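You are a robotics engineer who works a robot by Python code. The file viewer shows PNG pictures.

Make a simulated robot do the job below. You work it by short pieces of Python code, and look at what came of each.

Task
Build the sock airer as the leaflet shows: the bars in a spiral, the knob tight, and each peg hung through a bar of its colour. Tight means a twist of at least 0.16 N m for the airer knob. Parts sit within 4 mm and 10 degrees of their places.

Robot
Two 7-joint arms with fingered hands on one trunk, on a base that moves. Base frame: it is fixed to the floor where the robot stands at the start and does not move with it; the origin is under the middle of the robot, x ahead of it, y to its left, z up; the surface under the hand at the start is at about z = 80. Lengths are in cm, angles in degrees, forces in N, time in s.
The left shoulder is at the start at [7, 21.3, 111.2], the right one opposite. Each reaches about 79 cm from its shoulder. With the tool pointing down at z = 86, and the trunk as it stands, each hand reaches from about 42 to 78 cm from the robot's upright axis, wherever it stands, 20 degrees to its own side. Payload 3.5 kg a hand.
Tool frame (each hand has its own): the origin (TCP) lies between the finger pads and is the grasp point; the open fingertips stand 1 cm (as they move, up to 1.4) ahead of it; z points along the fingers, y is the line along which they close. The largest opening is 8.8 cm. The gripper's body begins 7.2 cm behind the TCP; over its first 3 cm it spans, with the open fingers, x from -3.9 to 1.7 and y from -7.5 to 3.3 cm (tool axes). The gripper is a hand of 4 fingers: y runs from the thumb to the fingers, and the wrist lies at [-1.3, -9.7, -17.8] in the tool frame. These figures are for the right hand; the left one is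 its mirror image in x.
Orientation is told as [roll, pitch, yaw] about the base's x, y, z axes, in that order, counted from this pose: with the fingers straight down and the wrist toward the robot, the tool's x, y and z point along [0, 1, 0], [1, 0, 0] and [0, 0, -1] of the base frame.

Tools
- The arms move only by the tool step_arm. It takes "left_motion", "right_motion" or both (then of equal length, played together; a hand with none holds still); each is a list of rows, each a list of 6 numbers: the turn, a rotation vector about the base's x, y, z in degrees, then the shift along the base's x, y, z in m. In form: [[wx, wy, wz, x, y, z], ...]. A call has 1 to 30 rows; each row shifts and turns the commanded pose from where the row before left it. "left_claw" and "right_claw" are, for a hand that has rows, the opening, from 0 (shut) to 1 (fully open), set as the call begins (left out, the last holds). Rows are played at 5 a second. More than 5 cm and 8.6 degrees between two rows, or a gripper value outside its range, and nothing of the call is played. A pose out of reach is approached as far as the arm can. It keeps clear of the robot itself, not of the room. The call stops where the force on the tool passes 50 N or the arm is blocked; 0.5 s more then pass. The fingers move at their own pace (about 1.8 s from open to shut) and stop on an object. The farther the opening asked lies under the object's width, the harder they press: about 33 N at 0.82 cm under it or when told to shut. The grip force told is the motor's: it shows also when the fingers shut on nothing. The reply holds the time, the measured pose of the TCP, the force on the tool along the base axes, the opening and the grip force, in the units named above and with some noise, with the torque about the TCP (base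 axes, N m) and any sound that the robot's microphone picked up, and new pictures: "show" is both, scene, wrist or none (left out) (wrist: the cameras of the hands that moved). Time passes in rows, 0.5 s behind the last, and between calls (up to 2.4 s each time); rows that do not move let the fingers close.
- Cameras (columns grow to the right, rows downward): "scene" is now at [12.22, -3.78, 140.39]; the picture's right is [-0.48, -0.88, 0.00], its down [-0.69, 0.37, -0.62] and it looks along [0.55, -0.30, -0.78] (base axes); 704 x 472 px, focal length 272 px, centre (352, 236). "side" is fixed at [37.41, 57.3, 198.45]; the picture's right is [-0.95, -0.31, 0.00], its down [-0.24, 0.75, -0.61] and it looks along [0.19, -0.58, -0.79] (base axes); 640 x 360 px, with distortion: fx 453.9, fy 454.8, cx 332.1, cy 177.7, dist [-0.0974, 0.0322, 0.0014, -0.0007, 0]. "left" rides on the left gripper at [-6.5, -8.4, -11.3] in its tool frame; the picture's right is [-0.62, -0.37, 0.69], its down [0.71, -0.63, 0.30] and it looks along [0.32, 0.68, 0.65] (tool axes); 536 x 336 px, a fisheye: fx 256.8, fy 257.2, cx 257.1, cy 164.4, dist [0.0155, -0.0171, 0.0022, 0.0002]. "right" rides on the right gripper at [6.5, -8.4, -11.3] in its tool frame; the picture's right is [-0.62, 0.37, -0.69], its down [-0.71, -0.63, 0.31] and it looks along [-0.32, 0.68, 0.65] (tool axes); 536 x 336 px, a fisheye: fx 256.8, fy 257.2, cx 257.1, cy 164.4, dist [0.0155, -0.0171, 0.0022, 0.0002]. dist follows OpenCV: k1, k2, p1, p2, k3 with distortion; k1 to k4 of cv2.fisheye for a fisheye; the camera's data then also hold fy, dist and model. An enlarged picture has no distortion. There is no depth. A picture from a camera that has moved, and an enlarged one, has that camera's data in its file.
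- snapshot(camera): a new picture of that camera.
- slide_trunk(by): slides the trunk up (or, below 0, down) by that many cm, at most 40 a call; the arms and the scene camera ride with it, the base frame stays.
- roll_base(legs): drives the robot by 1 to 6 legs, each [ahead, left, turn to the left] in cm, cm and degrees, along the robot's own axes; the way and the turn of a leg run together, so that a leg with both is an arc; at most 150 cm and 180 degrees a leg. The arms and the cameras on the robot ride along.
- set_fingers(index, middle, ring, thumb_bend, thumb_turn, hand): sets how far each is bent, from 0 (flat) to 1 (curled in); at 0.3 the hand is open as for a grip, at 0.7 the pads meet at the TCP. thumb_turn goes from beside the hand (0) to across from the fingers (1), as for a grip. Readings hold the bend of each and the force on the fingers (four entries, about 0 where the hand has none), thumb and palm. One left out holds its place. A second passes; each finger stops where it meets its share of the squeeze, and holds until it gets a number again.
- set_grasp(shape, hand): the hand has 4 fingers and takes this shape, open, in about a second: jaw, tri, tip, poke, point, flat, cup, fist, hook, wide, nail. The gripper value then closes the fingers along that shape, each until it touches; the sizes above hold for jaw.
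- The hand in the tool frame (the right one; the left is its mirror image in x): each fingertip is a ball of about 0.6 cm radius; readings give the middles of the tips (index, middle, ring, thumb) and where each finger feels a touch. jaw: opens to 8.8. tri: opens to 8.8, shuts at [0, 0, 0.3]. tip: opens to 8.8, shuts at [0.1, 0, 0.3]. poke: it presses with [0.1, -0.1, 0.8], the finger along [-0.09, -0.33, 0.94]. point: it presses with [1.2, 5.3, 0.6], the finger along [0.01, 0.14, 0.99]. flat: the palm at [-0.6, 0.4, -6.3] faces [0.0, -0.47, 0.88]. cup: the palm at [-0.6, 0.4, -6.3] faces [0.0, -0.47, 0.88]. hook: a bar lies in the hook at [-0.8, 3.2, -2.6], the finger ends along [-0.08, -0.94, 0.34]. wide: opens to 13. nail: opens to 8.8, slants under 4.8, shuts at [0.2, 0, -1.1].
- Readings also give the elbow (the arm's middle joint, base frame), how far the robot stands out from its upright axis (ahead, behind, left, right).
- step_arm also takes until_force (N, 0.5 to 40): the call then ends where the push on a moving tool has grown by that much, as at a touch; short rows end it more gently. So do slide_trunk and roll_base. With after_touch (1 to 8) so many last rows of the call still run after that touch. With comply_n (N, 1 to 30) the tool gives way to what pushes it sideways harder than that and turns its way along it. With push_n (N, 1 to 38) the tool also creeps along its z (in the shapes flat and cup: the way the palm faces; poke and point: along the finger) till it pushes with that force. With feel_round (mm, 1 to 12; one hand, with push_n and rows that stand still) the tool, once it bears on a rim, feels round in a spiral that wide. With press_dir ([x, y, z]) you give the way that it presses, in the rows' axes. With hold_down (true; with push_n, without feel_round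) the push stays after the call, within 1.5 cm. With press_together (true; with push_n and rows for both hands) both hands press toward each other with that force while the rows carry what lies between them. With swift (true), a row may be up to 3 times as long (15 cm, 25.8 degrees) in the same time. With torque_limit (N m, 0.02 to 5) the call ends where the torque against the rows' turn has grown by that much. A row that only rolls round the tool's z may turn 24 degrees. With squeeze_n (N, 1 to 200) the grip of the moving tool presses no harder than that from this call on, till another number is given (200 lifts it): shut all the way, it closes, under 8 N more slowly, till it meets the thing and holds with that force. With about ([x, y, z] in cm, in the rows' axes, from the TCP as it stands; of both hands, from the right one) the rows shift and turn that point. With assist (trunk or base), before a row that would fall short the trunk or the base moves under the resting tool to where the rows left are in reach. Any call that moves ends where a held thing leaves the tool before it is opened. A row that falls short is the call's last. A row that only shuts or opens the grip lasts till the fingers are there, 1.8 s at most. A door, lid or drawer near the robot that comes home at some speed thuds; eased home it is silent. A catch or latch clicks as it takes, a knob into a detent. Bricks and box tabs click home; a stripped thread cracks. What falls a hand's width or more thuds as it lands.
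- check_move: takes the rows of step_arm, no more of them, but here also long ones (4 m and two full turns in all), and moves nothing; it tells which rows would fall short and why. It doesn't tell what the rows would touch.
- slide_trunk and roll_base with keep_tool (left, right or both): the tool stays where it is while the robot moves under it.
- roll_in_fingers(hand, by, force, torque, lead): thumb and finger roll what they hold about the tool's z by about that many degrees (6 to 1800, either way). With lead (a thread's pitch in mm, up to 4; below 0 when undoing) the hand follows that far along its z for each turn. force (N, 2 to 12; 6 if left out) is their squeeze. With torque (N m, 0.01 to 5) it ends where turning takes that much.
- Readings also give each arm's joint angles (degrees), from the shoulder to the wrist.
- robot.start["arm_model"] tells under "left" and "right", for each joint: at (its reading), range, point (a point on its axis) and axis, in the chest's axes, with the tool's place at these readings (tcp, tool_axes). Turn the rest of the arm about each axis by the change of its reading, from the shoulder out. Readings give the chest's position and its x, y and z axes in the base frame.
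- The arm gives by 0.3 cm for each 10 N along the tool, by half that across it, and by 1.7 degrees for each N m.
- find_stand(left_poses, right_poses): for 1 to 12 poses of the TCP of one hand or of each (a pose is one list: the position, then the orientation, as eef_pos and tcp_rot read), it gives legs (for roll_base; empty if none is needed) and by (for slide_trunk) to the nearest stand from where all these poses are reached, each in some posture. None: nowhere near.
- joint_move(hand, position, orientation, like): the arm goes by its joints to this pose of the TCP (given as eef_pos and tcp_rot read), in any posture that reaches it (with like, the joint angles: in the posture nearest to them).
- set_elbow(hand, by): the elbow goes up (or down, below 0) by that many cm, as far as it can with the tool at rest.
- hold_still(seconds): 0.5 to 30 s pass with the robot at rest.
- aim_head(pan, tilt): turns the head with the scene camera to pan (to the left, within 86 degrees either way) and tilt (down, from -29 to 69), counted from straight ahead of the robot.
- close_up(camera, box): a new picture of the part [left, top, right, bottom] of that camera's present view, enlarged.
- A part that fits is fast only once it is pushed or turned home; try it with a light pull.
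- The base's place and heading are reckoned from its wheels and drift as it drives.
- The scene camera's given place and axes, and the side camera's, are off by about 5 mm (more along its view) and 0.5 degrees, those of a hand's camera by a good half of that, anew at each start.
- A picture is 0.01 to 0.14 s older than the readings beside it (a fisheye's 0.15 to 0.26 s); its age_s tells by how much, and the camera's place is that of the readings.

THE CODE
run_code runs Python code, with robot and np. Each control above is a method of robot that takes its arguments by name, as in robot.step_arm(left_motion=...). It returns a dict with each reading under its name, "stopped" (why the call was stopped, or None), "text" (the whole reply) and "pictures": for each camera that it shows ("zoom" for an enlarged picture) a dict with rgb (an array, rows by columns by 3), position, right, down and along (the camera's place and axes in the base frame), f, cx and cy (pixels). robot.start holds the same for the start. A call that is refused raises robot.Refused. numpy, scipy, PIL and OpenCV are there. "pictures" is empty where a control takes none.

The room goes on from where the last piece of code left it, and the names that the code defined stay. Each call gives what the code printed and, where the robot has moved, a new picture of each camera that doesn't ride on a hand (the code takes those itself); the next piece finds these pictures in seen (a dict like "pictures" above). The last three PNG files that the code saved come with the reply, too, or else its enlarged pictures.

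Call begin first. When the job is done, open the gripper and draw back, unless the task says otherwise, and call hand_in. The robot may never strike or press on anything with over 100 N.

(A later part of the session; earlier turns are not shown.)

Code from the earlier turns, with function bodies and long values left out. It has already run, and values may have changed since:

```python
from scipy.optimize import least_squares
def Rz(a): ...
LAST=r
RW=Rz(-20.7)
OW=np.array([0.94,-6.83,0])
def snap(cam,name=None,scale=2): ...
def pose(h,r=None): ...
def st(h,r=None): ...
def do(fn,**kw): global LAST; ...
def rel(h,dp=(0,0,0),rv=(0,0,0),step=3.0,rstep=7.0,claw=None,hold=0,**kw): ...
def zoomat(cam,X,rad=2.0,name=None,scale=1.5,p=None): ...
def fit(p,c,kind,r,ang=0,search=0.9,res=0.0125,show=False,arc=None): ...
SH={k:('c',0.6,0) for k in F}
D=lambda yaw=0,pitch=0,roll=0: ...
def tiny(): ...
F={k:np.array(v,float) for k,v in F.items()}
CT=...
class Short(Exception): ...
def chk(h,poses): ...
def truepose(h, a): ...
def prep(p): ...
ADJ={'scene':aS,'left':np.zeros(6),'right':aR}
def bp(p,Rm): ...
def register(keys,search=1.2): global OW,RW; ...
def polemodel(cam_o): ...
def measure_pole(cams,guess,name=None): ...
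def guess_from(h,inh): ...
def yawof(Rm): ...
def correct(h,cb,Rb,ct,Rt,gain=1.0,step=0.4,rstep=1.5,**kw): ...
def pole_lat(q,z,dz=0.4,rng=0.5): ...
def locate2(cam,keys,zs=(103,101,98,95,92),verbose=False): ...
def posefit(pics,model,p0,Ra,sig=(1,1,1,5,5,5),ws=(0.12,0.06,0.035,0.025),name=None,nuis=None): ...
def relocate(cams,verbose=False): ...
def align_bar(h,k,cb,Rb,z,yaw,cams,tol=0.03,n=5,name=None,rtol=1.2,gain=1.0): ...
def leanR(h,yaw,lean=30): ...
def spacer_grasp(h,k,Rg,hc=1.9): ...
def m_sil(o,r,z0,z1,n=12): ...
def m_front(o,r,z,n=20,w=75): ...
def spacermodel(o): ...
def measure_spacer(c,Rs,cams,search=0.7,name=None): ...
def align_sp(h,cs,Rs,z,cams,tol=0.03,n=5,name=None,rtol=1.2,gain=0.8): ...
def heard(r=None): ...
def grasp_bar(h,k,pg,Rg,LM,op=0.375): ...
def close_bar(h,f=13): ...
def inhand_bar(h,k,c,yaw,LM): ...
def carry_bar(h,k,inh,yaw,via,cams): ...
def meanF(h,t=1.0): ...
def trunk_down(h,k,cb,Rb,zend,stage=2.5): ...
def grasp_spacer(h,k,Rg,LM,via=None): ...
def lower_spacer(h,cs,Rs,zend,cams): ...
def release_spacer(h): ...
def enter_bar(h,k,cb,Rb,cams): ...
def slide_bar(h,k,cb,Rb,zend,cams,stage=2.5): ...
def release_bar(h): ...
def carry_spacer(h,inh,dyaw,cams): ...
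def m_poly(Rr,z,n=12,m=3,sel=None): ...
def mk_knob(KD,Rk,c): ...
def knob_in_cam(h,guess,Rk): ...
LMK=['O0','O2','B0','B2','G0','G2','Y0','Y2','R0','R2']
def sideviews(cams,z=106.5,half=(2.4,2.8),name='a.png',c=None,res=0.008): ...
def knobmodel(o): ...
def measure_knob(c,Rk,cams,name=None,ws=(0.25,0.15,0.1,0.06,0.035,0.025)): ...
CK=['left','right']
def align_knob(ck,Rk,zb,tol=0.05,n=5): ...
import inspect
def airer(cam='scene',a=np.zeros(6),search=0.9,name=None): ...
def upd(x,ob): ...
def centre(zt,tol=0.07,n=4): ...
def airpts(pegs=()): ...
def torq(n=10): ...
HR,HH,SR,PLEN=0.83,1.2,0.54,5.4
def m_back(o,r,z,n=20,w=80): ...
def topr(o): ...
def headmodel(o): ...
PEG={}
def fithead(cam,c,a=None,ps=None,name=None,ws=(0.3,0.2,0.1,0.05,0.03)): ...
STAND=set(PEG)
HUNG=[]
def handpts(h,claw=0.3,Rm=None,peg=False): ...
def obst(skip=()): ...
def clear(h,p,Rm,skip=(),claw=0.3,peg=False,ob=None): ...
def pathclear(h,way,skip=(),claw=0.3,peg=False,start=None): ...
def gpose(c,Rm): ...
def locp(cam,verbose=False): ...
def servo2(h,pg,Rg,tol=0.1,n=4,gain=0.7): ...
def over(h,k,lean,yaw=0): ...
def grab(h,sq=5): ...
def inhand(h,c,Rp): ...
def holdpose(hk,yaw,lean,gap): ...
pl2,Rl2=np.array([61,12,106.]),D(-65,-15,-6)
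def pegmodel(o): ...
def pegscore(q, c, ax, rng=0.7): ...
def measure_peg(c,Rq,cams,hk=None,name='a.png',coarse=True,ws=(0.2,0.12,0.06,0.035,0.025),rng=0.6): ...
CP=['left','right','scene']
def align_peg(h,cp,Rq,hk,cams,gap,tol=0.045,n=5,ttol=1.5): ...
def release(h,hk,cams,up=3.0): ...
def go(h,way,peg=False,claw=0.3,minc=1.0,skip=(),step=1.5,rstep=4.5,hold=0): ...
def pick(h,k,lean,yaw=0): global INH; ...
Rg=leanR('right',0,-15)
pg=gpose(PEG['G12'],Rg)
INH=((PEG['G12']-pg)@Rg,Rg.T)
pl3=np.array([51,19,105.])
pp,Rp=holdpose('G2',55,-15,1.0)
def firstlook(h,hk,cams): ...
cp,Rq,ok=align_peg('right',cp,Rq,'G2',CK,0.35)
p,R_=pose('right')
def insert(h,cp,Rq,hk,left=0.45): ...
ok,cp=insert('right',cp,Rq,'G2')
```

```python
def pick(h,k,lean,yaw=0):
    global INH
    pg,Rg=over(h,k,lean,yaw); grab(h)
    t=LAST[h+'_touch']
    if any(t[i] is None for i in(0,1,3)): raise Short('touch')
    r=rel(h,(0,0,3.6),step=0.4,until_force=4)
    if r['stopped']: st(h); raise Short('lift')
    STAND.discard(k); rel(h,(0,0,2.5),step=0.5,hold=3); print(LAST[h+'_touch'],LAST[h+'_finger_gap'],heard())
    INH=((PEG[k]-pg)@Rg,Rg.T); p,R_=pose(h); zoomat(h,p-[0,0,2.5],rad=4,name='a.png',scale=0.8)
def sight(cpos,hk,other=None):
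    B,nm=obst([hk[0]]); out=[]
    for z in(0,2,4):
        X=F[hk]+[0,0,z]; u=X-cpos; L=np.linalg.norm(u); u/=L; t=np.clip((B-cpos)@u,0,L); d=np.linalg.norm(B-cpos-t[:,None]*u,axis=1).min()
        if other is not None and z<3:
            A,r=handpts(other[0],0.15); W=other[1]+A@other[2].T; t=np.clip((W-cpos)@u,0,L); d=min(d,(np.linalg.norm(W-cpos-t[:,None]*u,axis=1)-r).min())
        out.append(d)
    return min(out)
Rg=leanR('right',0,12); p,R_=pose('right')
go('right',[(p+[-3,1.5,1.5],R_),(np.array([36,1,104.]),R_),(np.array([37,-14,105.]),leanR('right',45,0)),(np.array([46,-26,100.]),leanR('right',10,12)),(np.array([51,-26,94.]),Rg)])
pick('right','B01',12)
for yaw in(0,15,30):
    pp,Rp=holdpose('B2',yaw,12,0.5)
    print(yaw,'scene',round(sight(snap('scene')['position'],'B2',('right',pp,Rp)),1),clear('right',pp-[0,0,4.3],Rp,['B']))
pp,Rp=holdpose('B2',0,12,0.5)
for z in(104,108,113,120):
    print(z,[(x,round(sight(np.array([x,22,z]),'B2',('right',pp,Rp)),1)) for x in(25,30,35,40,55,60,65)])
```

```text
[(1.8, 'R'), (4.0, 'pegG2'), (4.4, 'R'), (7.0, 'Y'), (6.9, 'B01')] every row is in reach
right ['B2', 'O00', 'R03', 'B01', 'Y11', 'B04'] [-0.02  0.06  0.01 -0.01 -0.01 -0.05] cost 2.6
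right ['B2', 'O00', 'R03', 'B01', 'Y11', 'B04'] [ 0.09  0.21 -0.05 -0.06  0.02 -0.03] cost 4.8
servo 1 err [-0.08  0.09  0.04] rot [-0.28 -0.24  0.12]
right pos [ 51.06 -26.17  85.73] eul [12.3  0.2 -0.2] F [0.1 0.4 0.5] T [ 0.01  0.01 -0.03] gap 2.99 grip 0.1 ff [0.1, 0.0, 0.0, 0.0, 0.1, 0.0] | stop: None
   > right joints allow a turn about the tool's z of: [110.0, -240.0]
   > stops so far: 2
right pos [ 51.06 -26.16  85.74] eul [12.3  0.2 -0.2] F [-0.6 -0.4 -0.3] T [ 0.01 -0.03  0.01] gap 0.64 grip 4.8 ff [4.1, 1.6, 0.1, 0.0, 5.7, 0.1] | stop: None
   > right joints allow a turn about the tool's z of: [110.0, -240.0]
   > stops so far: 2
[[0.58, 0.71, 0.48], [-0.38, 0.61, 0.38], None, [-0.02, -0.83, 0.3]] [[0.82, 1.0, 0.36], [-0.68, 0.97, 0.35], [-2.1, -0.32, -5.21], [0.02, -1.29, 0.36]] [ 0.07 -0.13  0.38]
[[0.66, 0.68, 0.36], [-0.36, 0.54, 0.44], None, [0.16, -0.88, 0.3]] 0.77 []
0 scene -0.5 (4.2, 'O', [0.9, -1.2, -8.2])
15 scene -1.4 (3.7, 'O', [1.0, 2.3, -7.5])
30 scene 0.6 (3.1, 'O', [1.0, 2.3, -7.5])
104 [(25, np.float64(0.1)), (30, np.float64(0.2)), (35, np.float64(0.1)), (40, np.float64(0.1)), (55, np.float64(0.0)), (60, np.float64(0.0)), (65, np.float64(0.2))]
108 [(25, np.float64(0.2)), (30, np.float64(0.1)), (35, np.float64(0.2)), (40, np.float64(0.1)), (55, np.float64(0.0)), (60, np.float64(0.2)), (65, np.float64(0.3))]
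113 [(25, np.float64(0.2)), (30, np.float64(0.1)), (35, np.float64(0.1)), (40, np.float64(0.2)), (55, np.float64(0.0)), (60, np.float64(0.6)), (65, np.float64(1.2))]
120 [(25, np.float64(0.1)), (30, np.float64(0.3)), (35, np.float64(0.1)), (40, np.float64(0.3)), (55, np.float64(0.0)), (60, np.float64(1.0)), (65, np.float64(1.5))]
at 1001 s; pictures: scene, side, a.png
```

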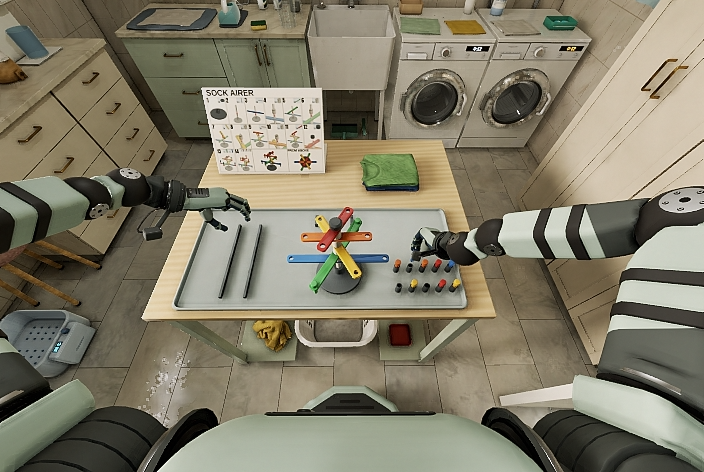

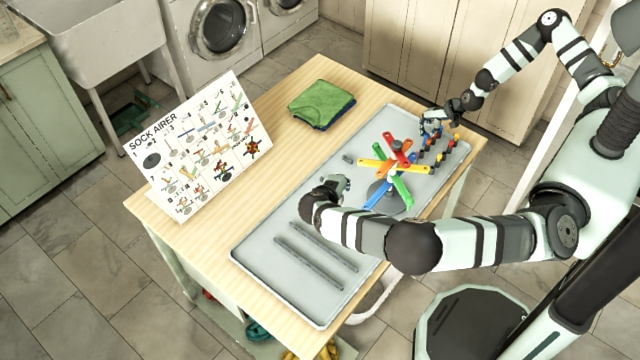

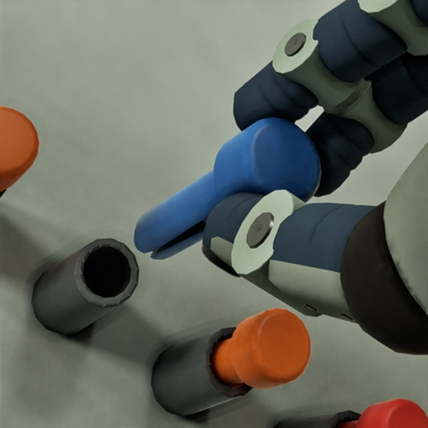

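```python
sp=snap('scene')['position']; sd=snap('side')['position']; print(sp,sd)
for yaw in(-30,-20,-10):
  for lean in(12,):
    pp,Rp=holdpose('B2',yaw,lean,0.5)
    print(yaw,'scene',round(sight(sp,'B2',('right',pp,Rp)),1),'side',round(sight(sd,'B2',('right',pp,Rp)),1),clear('right',pp-[0,0,4.3],Rp,['B']))
def findview(hk,pp,Rp,h='left',oh='right',top=6,need=1.0):
    oc=pp+Rp@CT[oh][0]; az0=np.arctan2(*(F[hk]-oc)[1::-1]); C=[]
    A2,r2=handpts(oh,0.3); W2=pp+A2@Rp.T; ob=obst()
    sg=1 if h=='left' else -1
    for yaw,pit in((-75,-15),(-60,-15),(-40,-15),(-20,-15),(-90,-5)):
        Rm=D(sg*yaw,pit,-6*sg); off=Rm@CT[h][0]; A1,r1=handpts(h,0.5)
        for x in range(38,72,4):
            for y in range(-2,24,4):
                for z in range(98,122,4):
                    p=np.array([x,y if h=='left' else -9-y,z],float); cp_=p+off; v=F[hk]+[0,0,2]-cp_; L=np.linalg.norm(v)
                    vc=(Rm@CT[h][1]).T@v/L
                    if abs(np.degrees(np.arctan2(vc[0],vc[2])))>45 or abs(np.degrees(np.arcsin(vc[1])))>26: continue
                    az=np.arctan2(v[1],v[0]); s=abs(np.sin(az-az0)); el=np.degrees(np.arcsin(-v[2]/L))
                    if s<0.55 or el>52: continue
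                    C.append((s*30/L*np.cos(np.radians(el))**0.5,p,Rm,cp_,A1,r1))
    C.sort(key=lambda c:-c[0]); out=[]
    for sc,p,Rm,cp_,A1,r1 in C:
        W1=p+A1@Rm.T
        if (np.linalg.norm(W1[:,None]-W2[None],axis=2)-r1[:,None]-r2[None]).min()<7: continue
        u=F[hk]+[0,0,2]-cp_; L=np.linalg.norm(u); u/=L; t=np.clip((W1-cp_)@u,0,L); dd=np.linalg.norm(W1-cp_-t[:,None]*u,axis=1)-r1
        if dd[t>5].min()<1.5: continue
        if clear(h,p,Rm,claw=0.5,ob=ob)[0]<5: continue
        s=sight(cp_,hk,(oh,pp,Rp))
        if s<need: continue
        c=chk(h,[(p,Rm)])
        if 'every row' in c:
            out.append((p,Rm)); print(round(sc,2),p,yawof(Rm@D(0).T).round(0),cp_.round(1),round(s,1))
            if len(out)>=top: break
    return out
import time; t=time.time()
pp,Rp=holdpose('B2',0,12,0.5); V=findview('B2',pp,Rp); print(time.time()-t)
```

```text
[ 11.99  -7.58 155.85] [ 11.4   72.72 198.45]
-30 scene -1.6 side 1.0 (2.9, 'O', [6.5, -8.4, -11.3])
-20 scene -0.4 side 1.0 (3.5, 'O', [0.9, -3.0, -8.2])
-10 scene -0.0 side 1.0 (4.0, 'O', [0.9, -1.2, -8.2])
0.42 [ 50.   6. 110.] -40.0 [ 38.    9.2 119.3] 1.4
0.38 [ 46.   2. 114.] -75.0 [ 38.   11.4 123.3] 1.2
0.38 [ 50.   6. 114.] -40.0 [ 38.    9.2 123.3] 1.2
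0.37 [ 46.  -2. 114.] -75.0 [ 38.    7.4 123.3] 1.2
0.37 [ 46.  10. 110.] -40.0 [ 34.   13.2 119.3] 1.1
0.36 [ 42.   2. 110.] -75.0 [ 34.   11.4 119.3] 1.3
41.849297285079956
at 1001 s; pictures: scene, side
```

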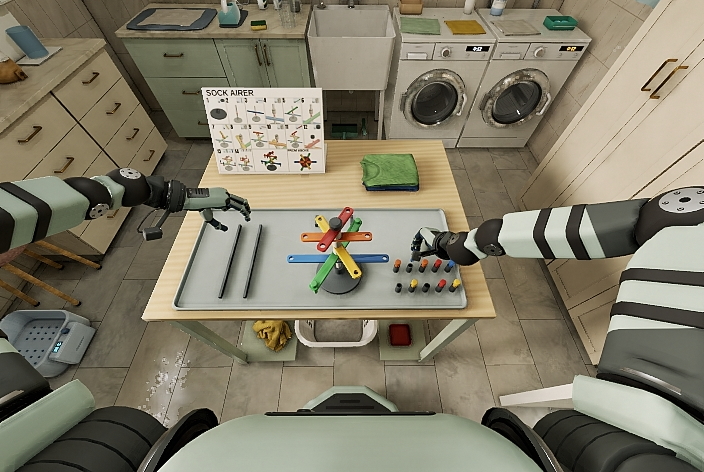

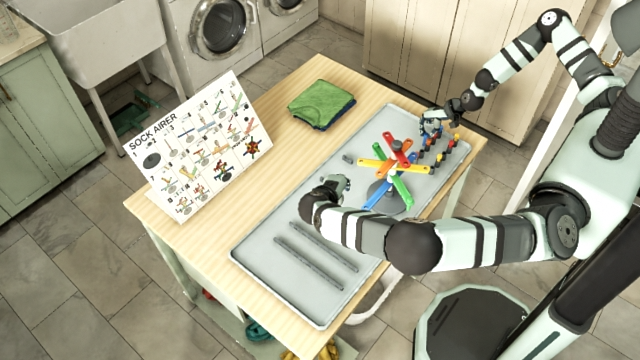

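```python
go('left',[(np.array([50,7,110.5]),D(-42,-15,-6))],claw=0.5,hold=2)
pp,Rp=holdpose('B2',28,12,1.0)
go('right',[(np.array([51,-25,97.]),leanR('right',15,12)),(pp+[0,-2,0.5],Rp),(pp,Rp)],peg=True,claw=0.15,minc=0.8,hold=3)
cp,Rq=firstlook('right','B2',CP)
```

```text
[(8.0, 'pole')] every row is in reach
[(2.8, 'O02'), (1.6, 'B'), (1.0, 'B')] every row is in reach
left ['O0', 'O2', 'B0', 'B2', 'Y0', 'Y2', 'R0', 'R2', 'B04', 'hG0', 'hG2'] [ 0.11 -0.04 -0.04 -0.01 -0.    0.1 ] cost 7.9
right ['O2', 'B0', 'Y2', 'O00', 'hG0'] [-0.02 -0.04 -0.09  0.05  0.01 -0.07] cost 3.4
scene ['O0', 'O2', 'B0', 'Y0', 'Y2', 'R0', 'R2', 'O00', 'R03', 'R13', 'O02', 'Y14', 'Y11', 'B04', 'hG0'] [ 0.06  0.03  0.    0.01 -0.03  0.03] cost 4.8
peg tip [-0.38  0.27  1.34] tilt [1.5 0.9] l47/68 r45/68 s36/68
at 1007 s; pictures: scene, side, a.png, b.png
```

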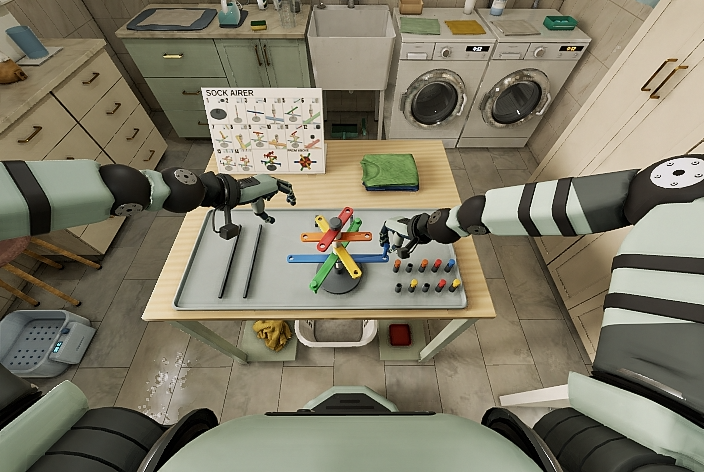

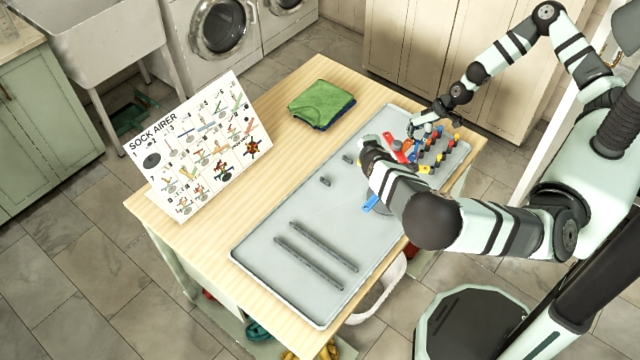

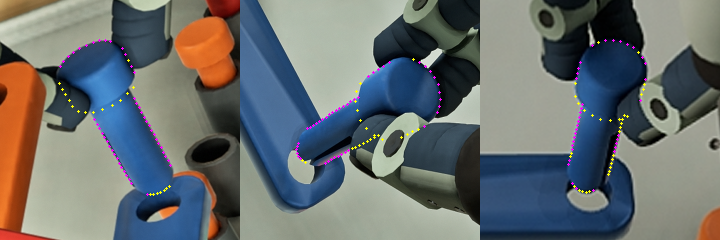

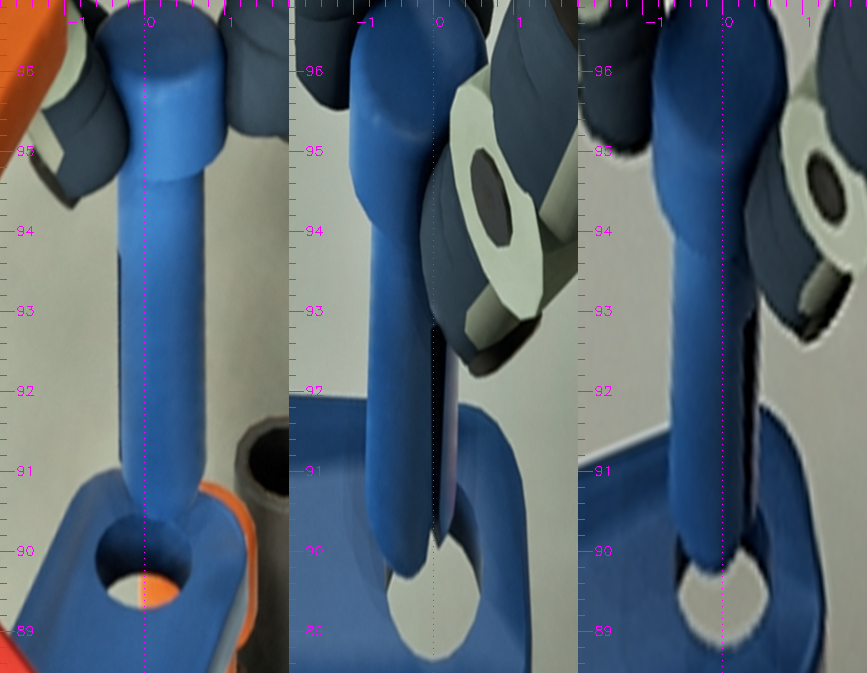

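```python
def place(h,cp,Rq,hk,cams,camsafter=None):
    cp,Rq,ok=align_peg(h,cp,Rq,hk,cams,0.5,tol=0.06,n=4)
    e=(cp-Rq[:,2]*PLEN-F[hk])
    sideviews(cams,z=F[hk][2]+2,half=(1.6,3.5),name='c.png',c=F[hk],res=0.014)
    if np.linalg.norm(e[:2])>0.11 or np.degrees(np.arccos(Rq[2,2]))>2.5: print('not aligned'); return cp,Rq
    p,R_=pose(h); pc=pathclear(h,[(p-[0,0,4.3],R_)],skip=[hk[0]],claw=0.3); print(pc)
    if pc[0][0]<1.0: print('tight'); return cp,Rq
    ok,cp=insert(h,cp,Rq,hk,left=0.55)
    if ok: release(h,hk,camsafter or cams)
    else: sideviews(cams,z=F[hk][2]+1,half=(1.6,3.5),name='b.png',c=F[hk],res=0.01)
    return cp,Rq
cp,Rq=place('right',cp,Rq,'B2',CP)
```

```text
peg tip [-0.05 -0.08  0.39] tilt [0.4 0.2] l51/68 r37/68 s38/68
peg tip [0.12 0.01 0.42] tilt [ 1.  -0.9] l51/68 r43/68 s36/68
peg tip [0.05 0.04 0.44] tilt [ 0.3 -0.2] l49/68 r40/68 s34/68
peg tip [-0.04 -0.03  0.57] tilt [ 0.4 -0.3] l51/68 r39/68 s32/68
aligned [ 0.04  0.03 -0.07] [-0.36  0.28  0.  ]
[(2.4, 'O', [0.9, 3.0, -3.9])]
right pos [ 50.22 -17.61  91.47] eul [10.   0.5 28.2] F [ 0.4  0.8 -0.2] T [-0.02  0.02  0.01] gap 0.72 grip 5.2 ff [5.1, 1.9, 0.0, 0.0, 6.0, 0.1] | stop: None
   > right joints allow a turn about the tool's z of: [130.0, -220.0]
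   > stops so far: 2
went [ 0.07  0.13 -4.11] of 4.219653791701842 [-0.32  0.04 -0.1 ] []
right pos [ 50.25 -17.62  94.36] eul [10.   0.5 28.2] F [-0.   0.4 -0.3] T [-0.    0.01 -0.02] gap 2.54 grip 0.1 ff [0.0, 0.1, 0.0, 0.1, 0.0, 0.1] | stop: None
   > right joints allow a turn about the tool's z of: [130.0, -210.0]
   > stops so far: 2
[]
head vs seated [ 0.01 -0.02 -0.11] l32/48 r32/48 s24/48
at 1021 s; pictures: scene, side, c.png, a.png, b.png
```

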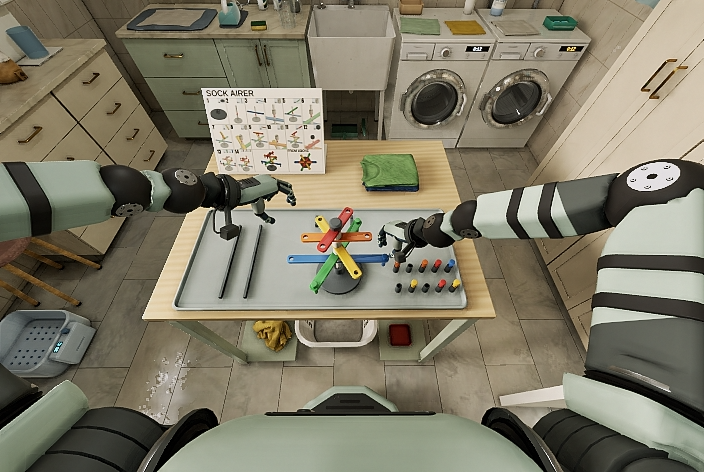

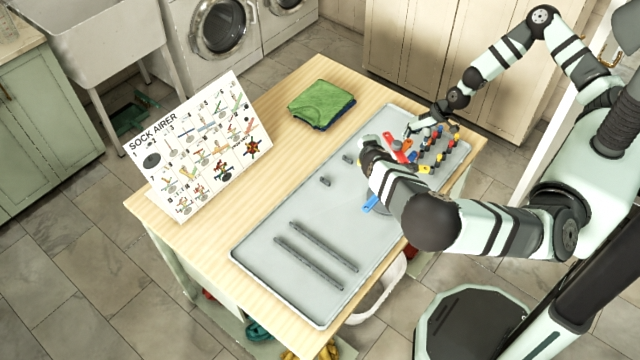

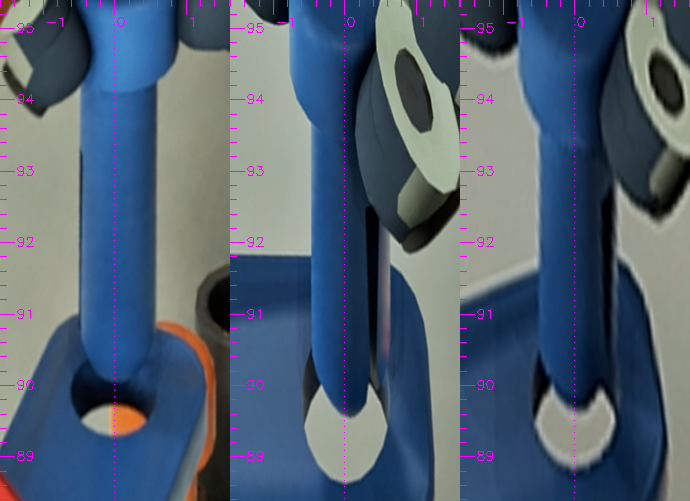

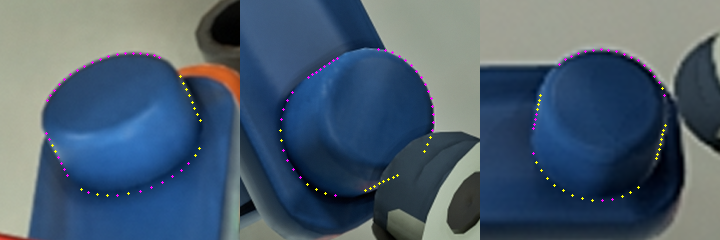

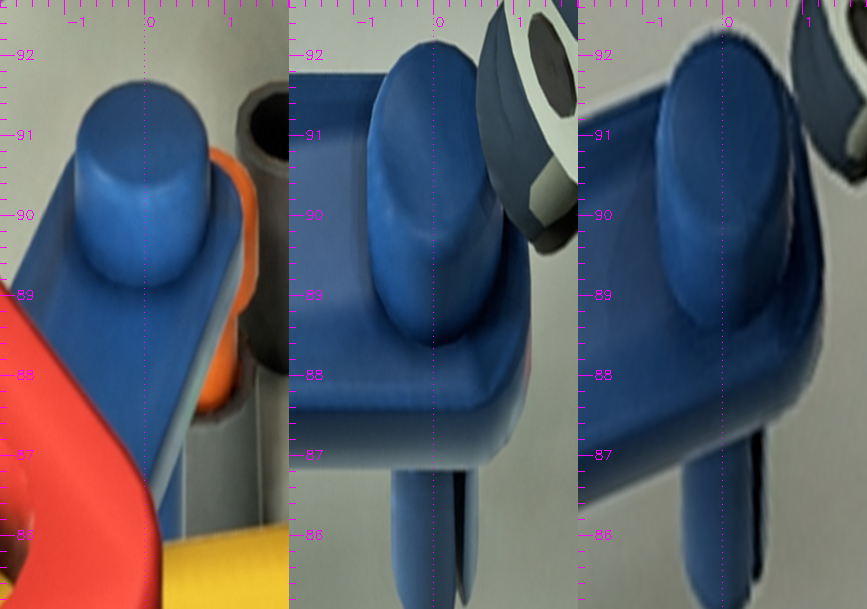

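```python
p,R_=pose('right')
go('right',[(p+[0,-4,2],R_),(np.array([50,-28,99.]),leanR('right',0,0))])
PLAN=[('B04','B0',-17,0),('B04','B0',-17,15),('O00','O2',8,0),('O02','O0',-12,0),('O02','O0',-12,15),('R13','R0',0,55),('R03','R2',-8,55),('Y11','Y2',0,15),('Y14','Y0',-15,-35)]
for sh in([0,14,0],[0,20,0],[0,26,0],[4,20,0],[0,20,-10],[4,26,-10]):
    sh=np.array(sh,float); out=[]
    for k,hk,lean,yaw in PLAN:
        Rm=leanR('right',yaw,lean); p=gpose(F[hk]+[0,0,1.6],Rm)-sh; R0_=leanR('right',0,lean)
        c=chk('right',[(gpose(PEG[k],R0_)-sh,R0_),(np.array([45,-15,110.])-sh,Rm),(p+[0,0,6],Rm),(p,Rm)])
        out.append(hk+':'+('ok' if 'every row' in c else c[29:75]))
    print(sh,out)
```

```text
[(2.3, 'pegB2'), (4.8, 'pegB2')] every row is in reach
[ 0. 14.  0.] ['B0:ok', 'B0:ok', 'O2:ok', 'O0:ok', 'O0:ok', 'R0:ok', 'R2:ok', 'Y2:ok', 'Y0:ok']
[ 0. 20.  0.] ['B0:ok', 'B0:ok', 'O2:ok', 'O0:ok', 'O0:ok', 'R0:ok', 'R2:ok', 'Y2:ok', 'Y0:ok']
[ 0. 26.  0.] ['B0:ok', 'B0:ok', 'O2:ok', 'O0:ok', 'O0:ok', 'R0:ok', 'R2:ok', 'Y2:ok', 'Y0:ok']
[ 4. 20.  0.] ['B0:ok', 'B0:ok', 'O2:ok', 'O0:ok', 'O0:ok', 'R0:ok', 'R2:ok', 'Y2:row 3, 4 (row 3: joint 4 at its end (1 is at t', 'Y0:ok']
[  0.  20. -10.] ['B0:ok', 'B0:ok', 'O2:ok', 'O0:ok', 'O0:ok', 'R0:ok', 'R2:ok', 'Y2:ok', 'Y0:ok']
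[  4.  26. -10.] ['B0:ok', 'B0:ok', 'O2:ok', 'O0:ok', 'O0:ok', 'R0:ok', 'R2:ok', 'Y2:ok', 'Y0:ok']
at 1023 s; pictures: scene, side
```

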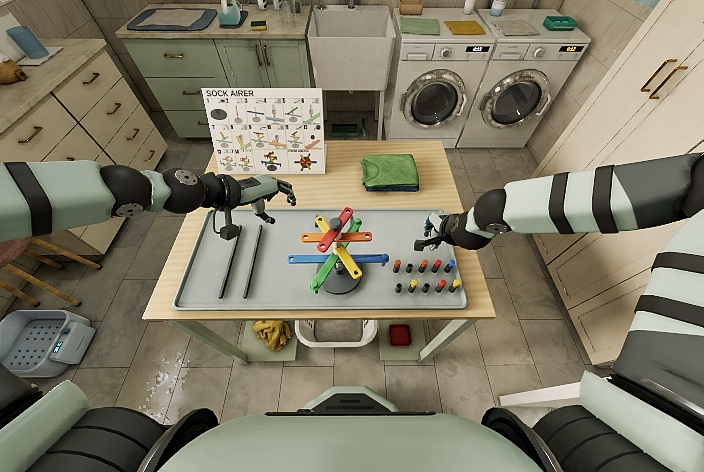

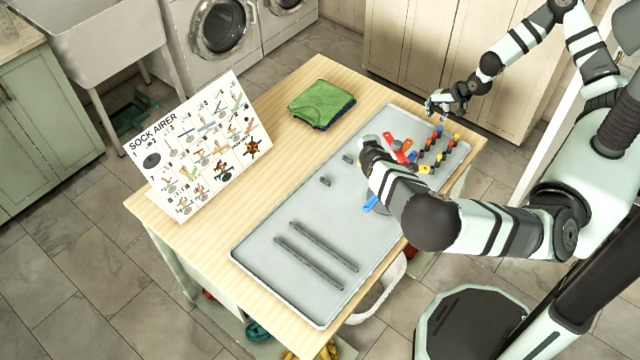

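```python
r=do('roll_base',legs=[[0,17,0]],keep_tool='right'); print(r['stopped'],r['robot x, y, heading'],heard()); st('right'); st('left')
do('hold_still',seconds=1)
register(['O0','O2','B0','Y0','Y2','R0','R2'])
ADJ['scene']=np.zeros(6); locp('scene',True); locp('right',True); locp('left',True); tiny()
```

```text
None [3.85, 1.56, -20.8] []
right pos [ 50.08 -27.98  99.08] eul [-0.1 -0.1  0. ] F [ 0.1 -0.9 -0.4] T [ 0.02 -0.    0.02] gap 2.54 grip 0.0 ff [0.0, 0.0, 0.0, 0.0, 0.1, 0.0] | stop: None
   > stops so far: 2
left pos [ 50.3   24.12 110.59] eul [ -6.1 -14.9 -42.1] F [-0.2  0.8  0.5] T [-0.02  0.    0.01] gap 4.46 grip 0.1 ff [0.0, 0.1, 0.1, 0.0, 0.0, 0.0] | stop: None
   > stops so far: 2
register 7 [ 0.05  0.58 -0.25] res 0.043
scene ['O0', 'O2', 'B0', 'Y0', 'Y2', 'R0', 'R2', 'O00', 'R03', 'R13', 'O02', 'Y14', 'B04', 'hB2'] [ 0.15  0.16  0.03  0.12 -0.12 -0.12] cost 11.4
right ['O00', 'R03', 'R13', 'O02', 'Y11', 'B04', 'hB2'] [-0.07 -0.03 -0.03  0.15 -0.03 -0.31] cost 6.5
left ['O0', 'B0', 'Y0', 'Y2', 'R0', 'R2', 'hG0', 'hG2'] [ 0.06 -0.03 -0.03 -0.03  0.1  -0.03] cost 8.2
at 1028 s; pictures: scene, side, t.png
```

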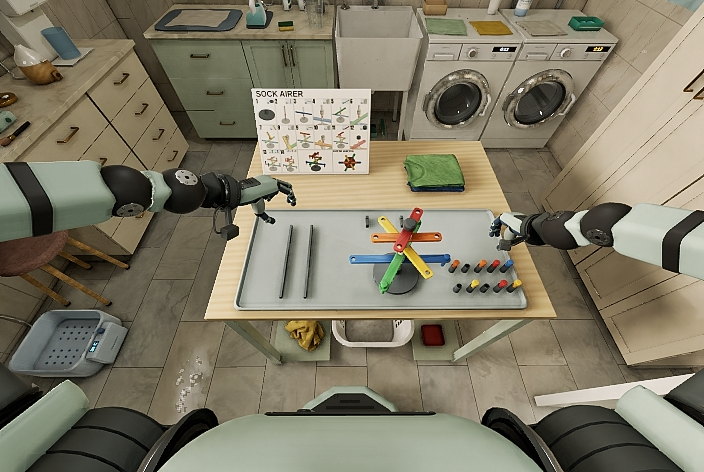

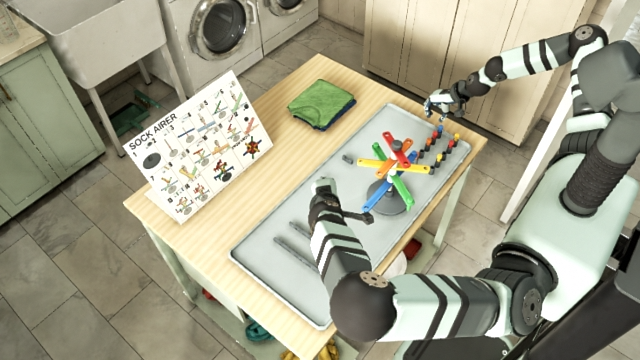

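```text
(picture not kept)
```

```python
def register2():
    global RW,OW
    ps=snap('scene'); A=[];B=[];ks=[]
    for k in LMK:
        if k in HUNG: continue
        o=fit(zoomat('scene',F[k],p=ps),F[k],*SH[k],search=0.6)
        if o is not None and o['q']>0.75 and abs(o['r']-0.6)<0.04: A.append(o['X'][:2]); B.append(F[k][:2]); ks.append(k)
    for k in STAND:
        o=fithead('scene',PEG[k],a=np.zeros(6),ps=ps)
        if o['q']>0.5: A.append(o['X'][:2]); B.append(PEG[k][:2]); ks.append(k)
    A=np.array(A);B=np.array(B)
    s=least_squares(lambda x:(A@Rz(x[2])[:2,:2].T+x[:2]-B).ravel(),np.zeros(3),loss='soft_l1',f_scale=0.03); x=s.x
    print('register',x,dict(zip(ks,s.fun.reshape(-1,2).round(2).tolist())))
    RW=RW@Rz(-x[2]); OW=OW-RW@np.r_[x[:2],0]
register2(); ADJ['scene']=np.zeros(6); locp('scene',True); locp('right',True); locp('left',True)
Rg=leanR('right',0,-17)
go('right',[(np.array([51,-38,94.]),Rg)])
pick('right','B04',-17)
```

```text
register [-0.   -0.18  0.23] {'O0': [-0.01, 0.03], 'O2': [0.04, 0.03], 'B0': [-0.07, 0.0], 'Y0': [0.0, 0.05], 'Y2': [0.04, -0.01], 'R0': [0.02, 0.03], 'R2': [0.01, 0.01], 'O00': [0.0, -0.03], 'R03': [-0.01, -0.04], 'R13': [-0.02, -0.02], 'O02': [-0.0, -0.03], 'Y14': [0.02, 0.0], 'B04': [-0.03, -0.03]}
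scene ['O0', 'O2', 'B0', 'Y0', 'Y2', 'R0', 'R2', 'O00', 'R03', 'R13', 'O02', 'Y14', 'B04', 'hB2'] [ 0.06  0.11  0.03  0.1  -0.02  0.06] cost 9.4
right ['O00', 'R03', 'R13', 'O02', 'Y11', 'B04', 'hB2'] [-0.07  0.02 -0.1   0.02 -0.04 -0.17] cost 5.0
left ['O0', 'B0', 'Y0', 'Y2', 'R0', 'R2', 'hG0', 'hG2'] [ 0.03 -0.04  0.02  0.06  0.13  0.06] cost 8.5
[(6.8, 'B04')] every row is in reach
right ['R03', 'R13', 'O02', 'Y14', 'B04'] [-0.05  0.24 -0.04 -0.06 -0.02 -0.01] cost 4.2
right ['R03', 'R13', 'O02', 'B04'] [-0.08 -0.01 -0.03  0.01 -0.03 -0.03] cost 1.1
servo 3 err [ 0.05 -0.12  0.08] rot [ 0.12 -0.06  0.03]
right pos [ 51.02 -37.86  85.69] eul [-17.1   0.    0. ] F [-0.9  0.2  0.6] T [-0.02  0.02  0.01] gap 2.68 grip 0.0 ff [0.0, 0.2, 0.1, 0.1, 0.0, 0.0] | stop: None
   > right joints allow a turn about the tool's z of: [100.0, -90.0]
   > stops so far: 2
right pos [ 51.04 -37.84  85.7 ] eul [-17.1   0.    0. ] F [ 0.7  0.2 -0.2] T [-0.03 -0.04  0.02] gap 1.19 grip 4.9 ff [2.8, 2.3, 0.0, 0.0, 4.0, 0.0] | stop: None
   > right joints allow a turn about the tool's z of: [100.0, -90.0]
   > stops so far: 2
[[0.5, 0.69, 0.43], [-0.49, 0.74, 0.33], None, [-0.09, -0.77, 0.18]] [[0.72, 1.14, 0.44], [-0.76, 1.15, 0.36], [-2.2, -0.42, -5.37], [-0.05, -1.25, 0.24]] [0.78 0.08 0.  ]
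[[0.46, 0.75, 0.37], [-0.57, 0.57, 0.37], None, [0.03, -0.91, 0.19]] 1.06 []
at 1046 s; pictures: scene, side, a.png
```

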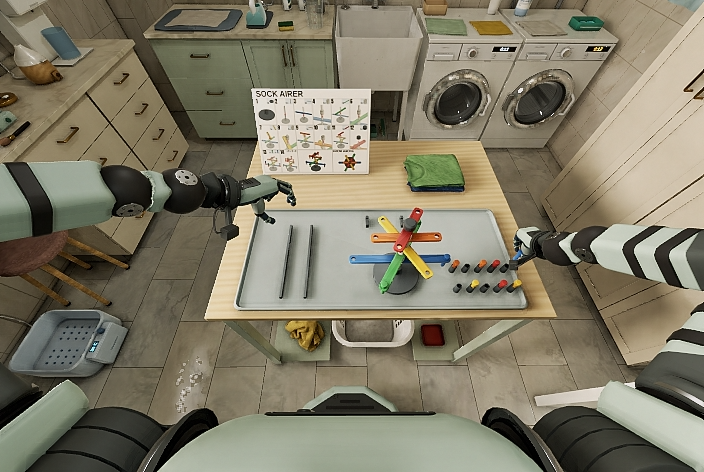

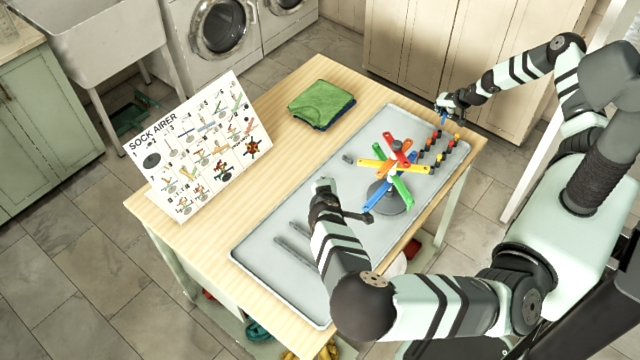

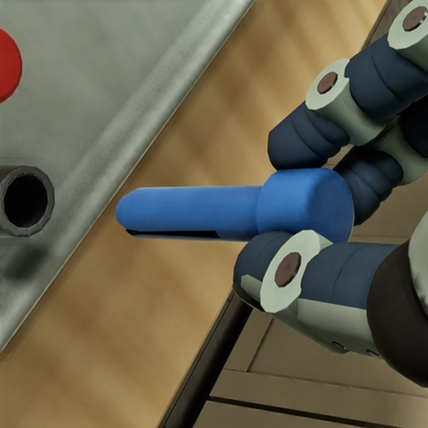

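```python
src=inspect.getsource(findview).replace("need=1.0):","need=1.0,ys=range(-2,24,4),zs=range(98,122,4),xs=range(38,76,4),sep=7):").replace("for y in range(-2,24,4)","for y in ys").replace("for z in range(98,122,4)","for z in zs").replace("for x in range(38,72,4)","for x in xs").replace(".min()<7",".min()<sep")
exec(src)
pp,Rp=holdpose('B0',0,-17,1.0)
print(clear('right',pp,Rp,['B']),clear('right',pp-[0,0,4.8],Rp,['B']),sight(snap('scene')['position'],'B0',('right',pp,Rp)))
V=findview('B0',pp,Rp,ys=range(22,42,4),zs=range(98,112,4),top=4,sep=9)
```

```text
(2.2, 'O', [-2.8, 2.5, -4.5]) (2.7, 'O', [-2.9, -1.2, -8.2]) 0.025312843773759752
0.76 [62. 22. 98.] -75.0 [ 54.   31.4 107.3] 2.1
0.75 [62. 22. 98.] -60.0 [ 51.8  29.1 107.3] 2.1
0.68 [62. 26. 98.] -75.0 [ 54.   35.4 107.3] 2.3
0.68 [62. 26. 98.] -60.0 [ 51.8  33.1 107.3] 2.3
at 1046 s; pictures: scene, side
```

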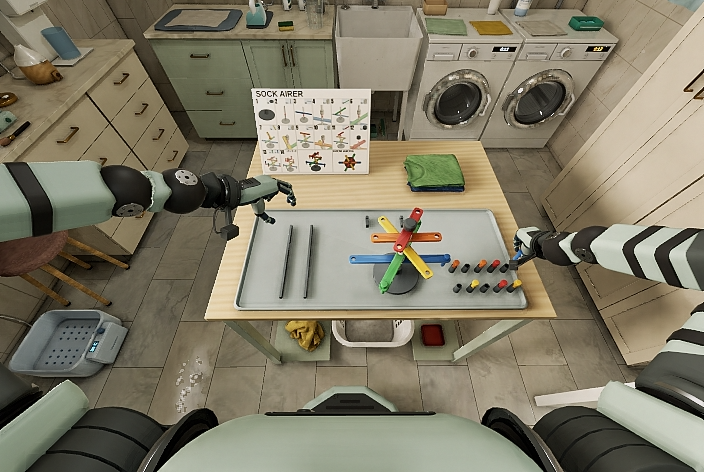

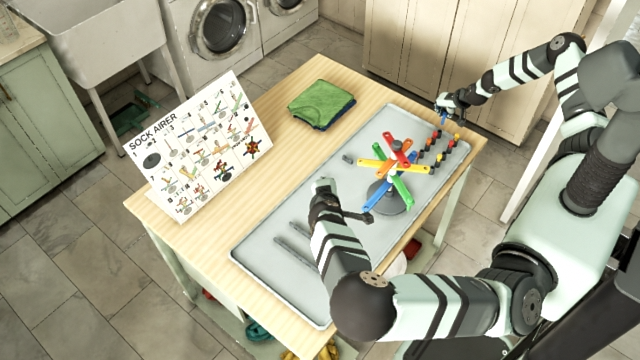

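```python
go('left',[(np.array([63,27,99.]),D(-78,-15,-6))],claw=0.5,hold=2)
go('right',[(np.array([50,-34,104.]),Rp),(np.array([50,-18,114.]),Rp),(np.array([50,4,114.]),Rp),(np.array([50,12,108.]),Rp),(np.array([50,11.5,99.]),Rp)],peg=True,claw=0.15,minc=1.5,step=2)
print(LAST['right_joint angles'],(np.array(LAST['right_elbow'])-OW)@RW)
go('right',[(pp,Rp)],peg=True,claw=0.15,minc=0.8,hold=3); st('right')
cp,Rq=firstlook('right','B0',CK)
```

```text
[(19.1, 'O')] every row is in reach
[(2.9, 'R03'), (9.3, 'O'), (2.2, 'pole'), (6.0, 'O'), (4.1, 'B')] every row is in reach
[113.9, -19.6, 50.2, 86.5, 67.3, 7.4, 9.1] [ 32.23   0.3  136.  ]
[(1.0, 'B')] every row is in reach
right pos [49.84  8.53 96.12] eul [-16.8   0.   -0.1] F [-0.3  0.3  0.2] T [0.02 0.02 0.01] gap 1.28 grip 4.7 ff [2.5, 1.9, 0.0, 0.0, 4.3, 0.1] | stop: None
   > right joints allow a turn about the tool's z of: [10.0, -160.0]
   > stops so far: 2
left ['B0', 'Y0'] [ 0.04 -0.01  0.19  0.03  0.02  0.2 ] cost 4.6
right ['O0', 'B0'] [0.08 0.03 0.04 0.   0.1  0.1 ] cost 2.0
peg tip [-0.17 -0.24  1.27] tilt [-1.5 -0.1] l43/68 r53/68
at 1061 s; pictures: scene, side, a.png, b.png
```

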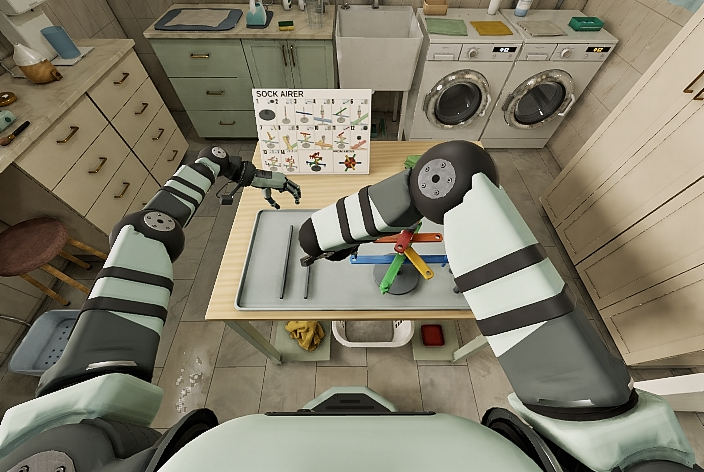

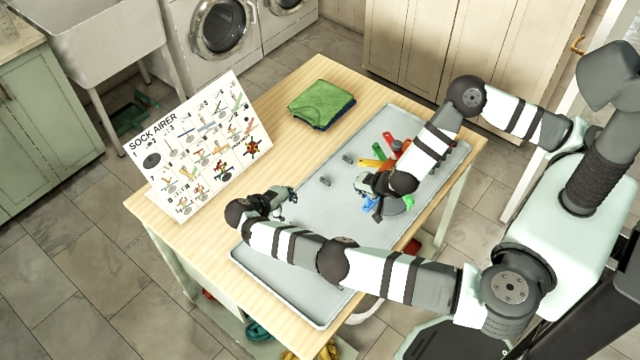

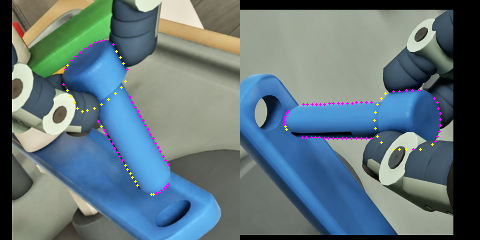

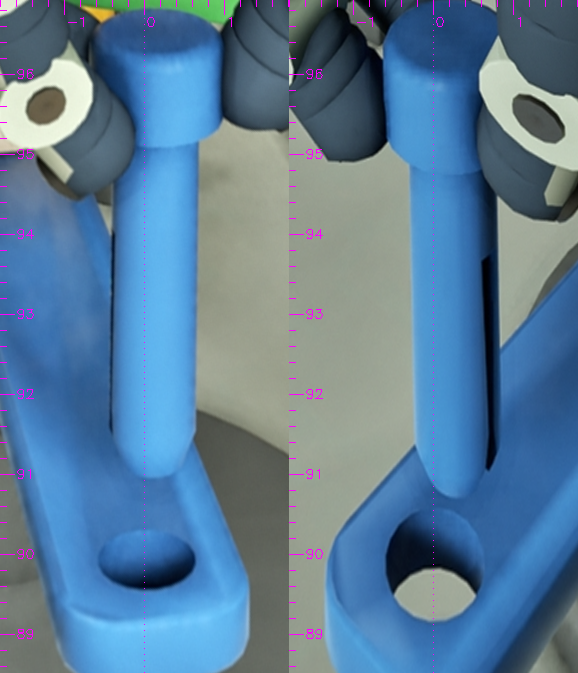

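```python
print(LAST['right_joint angles'],chk('right',[(pose('right')[0]-[0,0,5],pose('right')[1])]))
cp,Rq=place('right',cp,Rq,'B0',CK)
```

```text
[111.4, -15.9, 46.6, 92.1, 64.8, 13.0, 11.4] every row is in reach
peg tip [-0.05  0.06  0.61] tilt [0.  0.3] l44/68 r52/68
peg tip [-0.   -0.06  0.49] tilt [-0.   0.2] l39/68 r52/68
aligned [0.   0.06 0.01] [ 0.01 -0.19  0.  ]
[(2.0, 'O', [-2.6, 1.2, -4.8])]
right pos [49.99  8.69 91.37] eul [-15.3   0.3   0.1] F [-0.3 -0.2  0.2] T [0.01 0.01 0.  ] gap 1.27 grip 5.1 ff [2.6, 2.3, 0.0, 0.1, 4.5, 0.0] | stop: None
   > right joints allow a turn about the tool's z of: [20.0, -150.0]
   > stops so far: 2
went [ 0.03  0.15 -4.14] of 4.1403038052546295 [ 0.06 -0.11 -0.12] []
right pos [49.97  8.8  94.24] eul [-15.3   0.3   0.1] F [-0.5 -0.3 -0.6] T [ 0.01 -0.03  0.  ] gap 2.74 grip 0.0 ff [0.0, 0.1, 0.0, 0.1, 0.0, 0.0] | stop: None
   > right joints allow a turn about the tool's z of: [20.0, -150.0]
   > stops so far: 2
[]
head vs seated [ 0.   -0.01 -0.08] l23/48 r38/48
at 1073 s; pictures: scene, side, c.png, a.png, b.png
```

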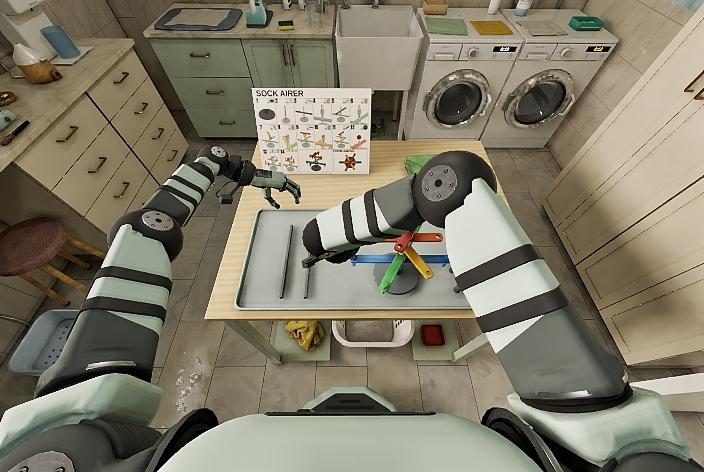

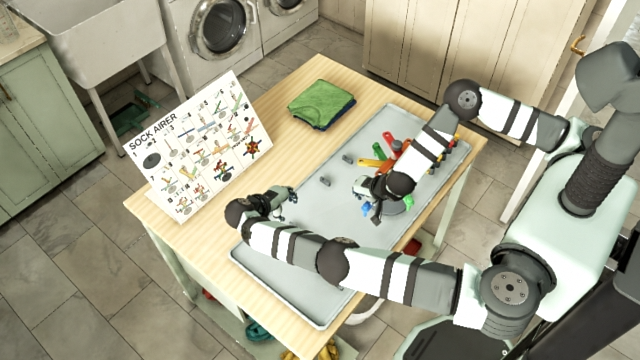

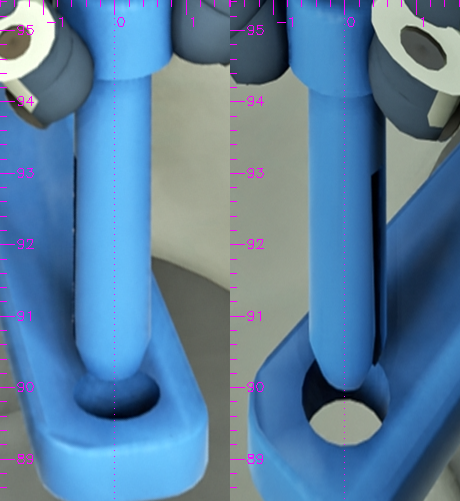

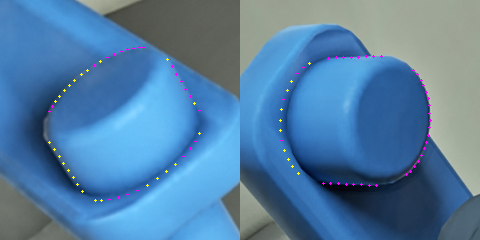

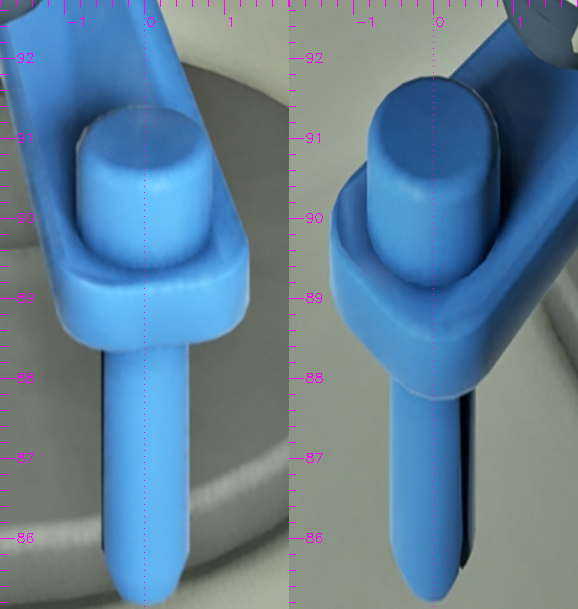

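```python
p,R_=pose('right'); Rg=leanR('right',0,-15)
go('right',[(p+[0,3,4],R_),(np.array([50,12,108.]),R_),(np.array([50,4,112.]),Rg),(np.array([49,-18,112.]),Rg),(np.array([45,-36,101.]),Rg),(np.array([44.5,-38,94.]),Rg)],minc=1.5,step=2)
pick('right','Y14',-15)
sp=snap('scene')['position']
for yaw in(-45,-35,-25,-15):
    pp,Rp=holdpose('Y0',yaw,-15,1.0)
    print(yaw,clear('right',pp,Rp,['Y']),clear('right',pp-[0,0,4.8],Rp,['Y']),sight(sp,'Y0',('right',pp,Rp)),chk('right',[(np.array([50,-18,114.]),Rp),(pp,Rp),(pp-[0,0,5],Rp)])[:90])
```

```text
[(2.2, 'pegB0'), (5.6, 'O'), (7.5, 'pole'), (4.1, 'pole'), (10.5, 'O'), (6.8, 'Y14')] every row is in reach
right ['R03', 'R13', 'O02', 'Y14', 'Y11'] [-0.12  0.18 -0.14 -0.04 -0.08 -0.03] cost 4.8
right ['R03', 'R13', 'O02', 'Y14', 'Y11'] [-0.18  0.16 -0.22 -0.03 -0.07 -0.06] cost 6.2
servo 2 err [0.08 0.08 0.09] rot [ 0.01 -0.19 -0.12]
right pos [ 44.49 -38.04  85.76] eul [-15.    0.1   0.1] F [ 0.7  0.3 -0.6] T [-0.02  0.02  0.01] gap 3.0 grip 0.1 ff [0.0, 0.1, 0.0, 0.0, 0.1, 0.0] | stop: None
   > right joints allow a turn about the tool's z of: [140.0, -230.0]
   > stops so far: 2
right pos [ 44.49 -38.03  85.75] eul [-15.    0.1   0.1] F [0.  0.4 0.2] T [ 0.03  0.01 -0.03] gap 1.15 grip 3.8 ff [2.2, 2.1, 0.0, 0.1, 3.8, 0.0] | stop: None
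   > right joints allow a turn about the tool's z of: [140.0, -230.0]
   > stops so far: 2
[[0.48, 0.81, 0.41], [-0.43, 0.71, 0.35], None, [-0.01, -0.71, 0.21]] [[0.73, 1.26, 0.22], [-0.71, 0.95, 0.32], [-2.11, -0.38, -5.15], [-0.03, -1.23, 0.25]] [0.27 0.02 0.02]
[[0.45, 0.94, 0.44], [-0.38, 0.59, 0.29], None, [0.07, -0.74, 0.19]] 1.1 []
-45 (5.0, 'R', [-0.8, 1.9, 0.3]) (3.9, 'R', [-2.8, 2.5, -4.5]) 1.0705489470602754 every row is in reach
-35 (5.2, 'O', [0.0, -1.9, 0.3]) (3.6, 'O', [0.0, -3.2, -3.0]) 0.9302126545813207 every row is in reach
-25 (5.0, 'O', [0.0, -1.9, 0.3]) (3.1, 'O', [0.0, -3.2, -3.0]) 0.828707632393451 every row is in reach
-15 (4.9, 'O', [0.0, -1.9, 0.3]) (2.8, 'O', [0.0, -3.2, -3.0]) 0.7787776545799712 every row is in reach
at 1098 s; pictures: scene, side, a.png
```

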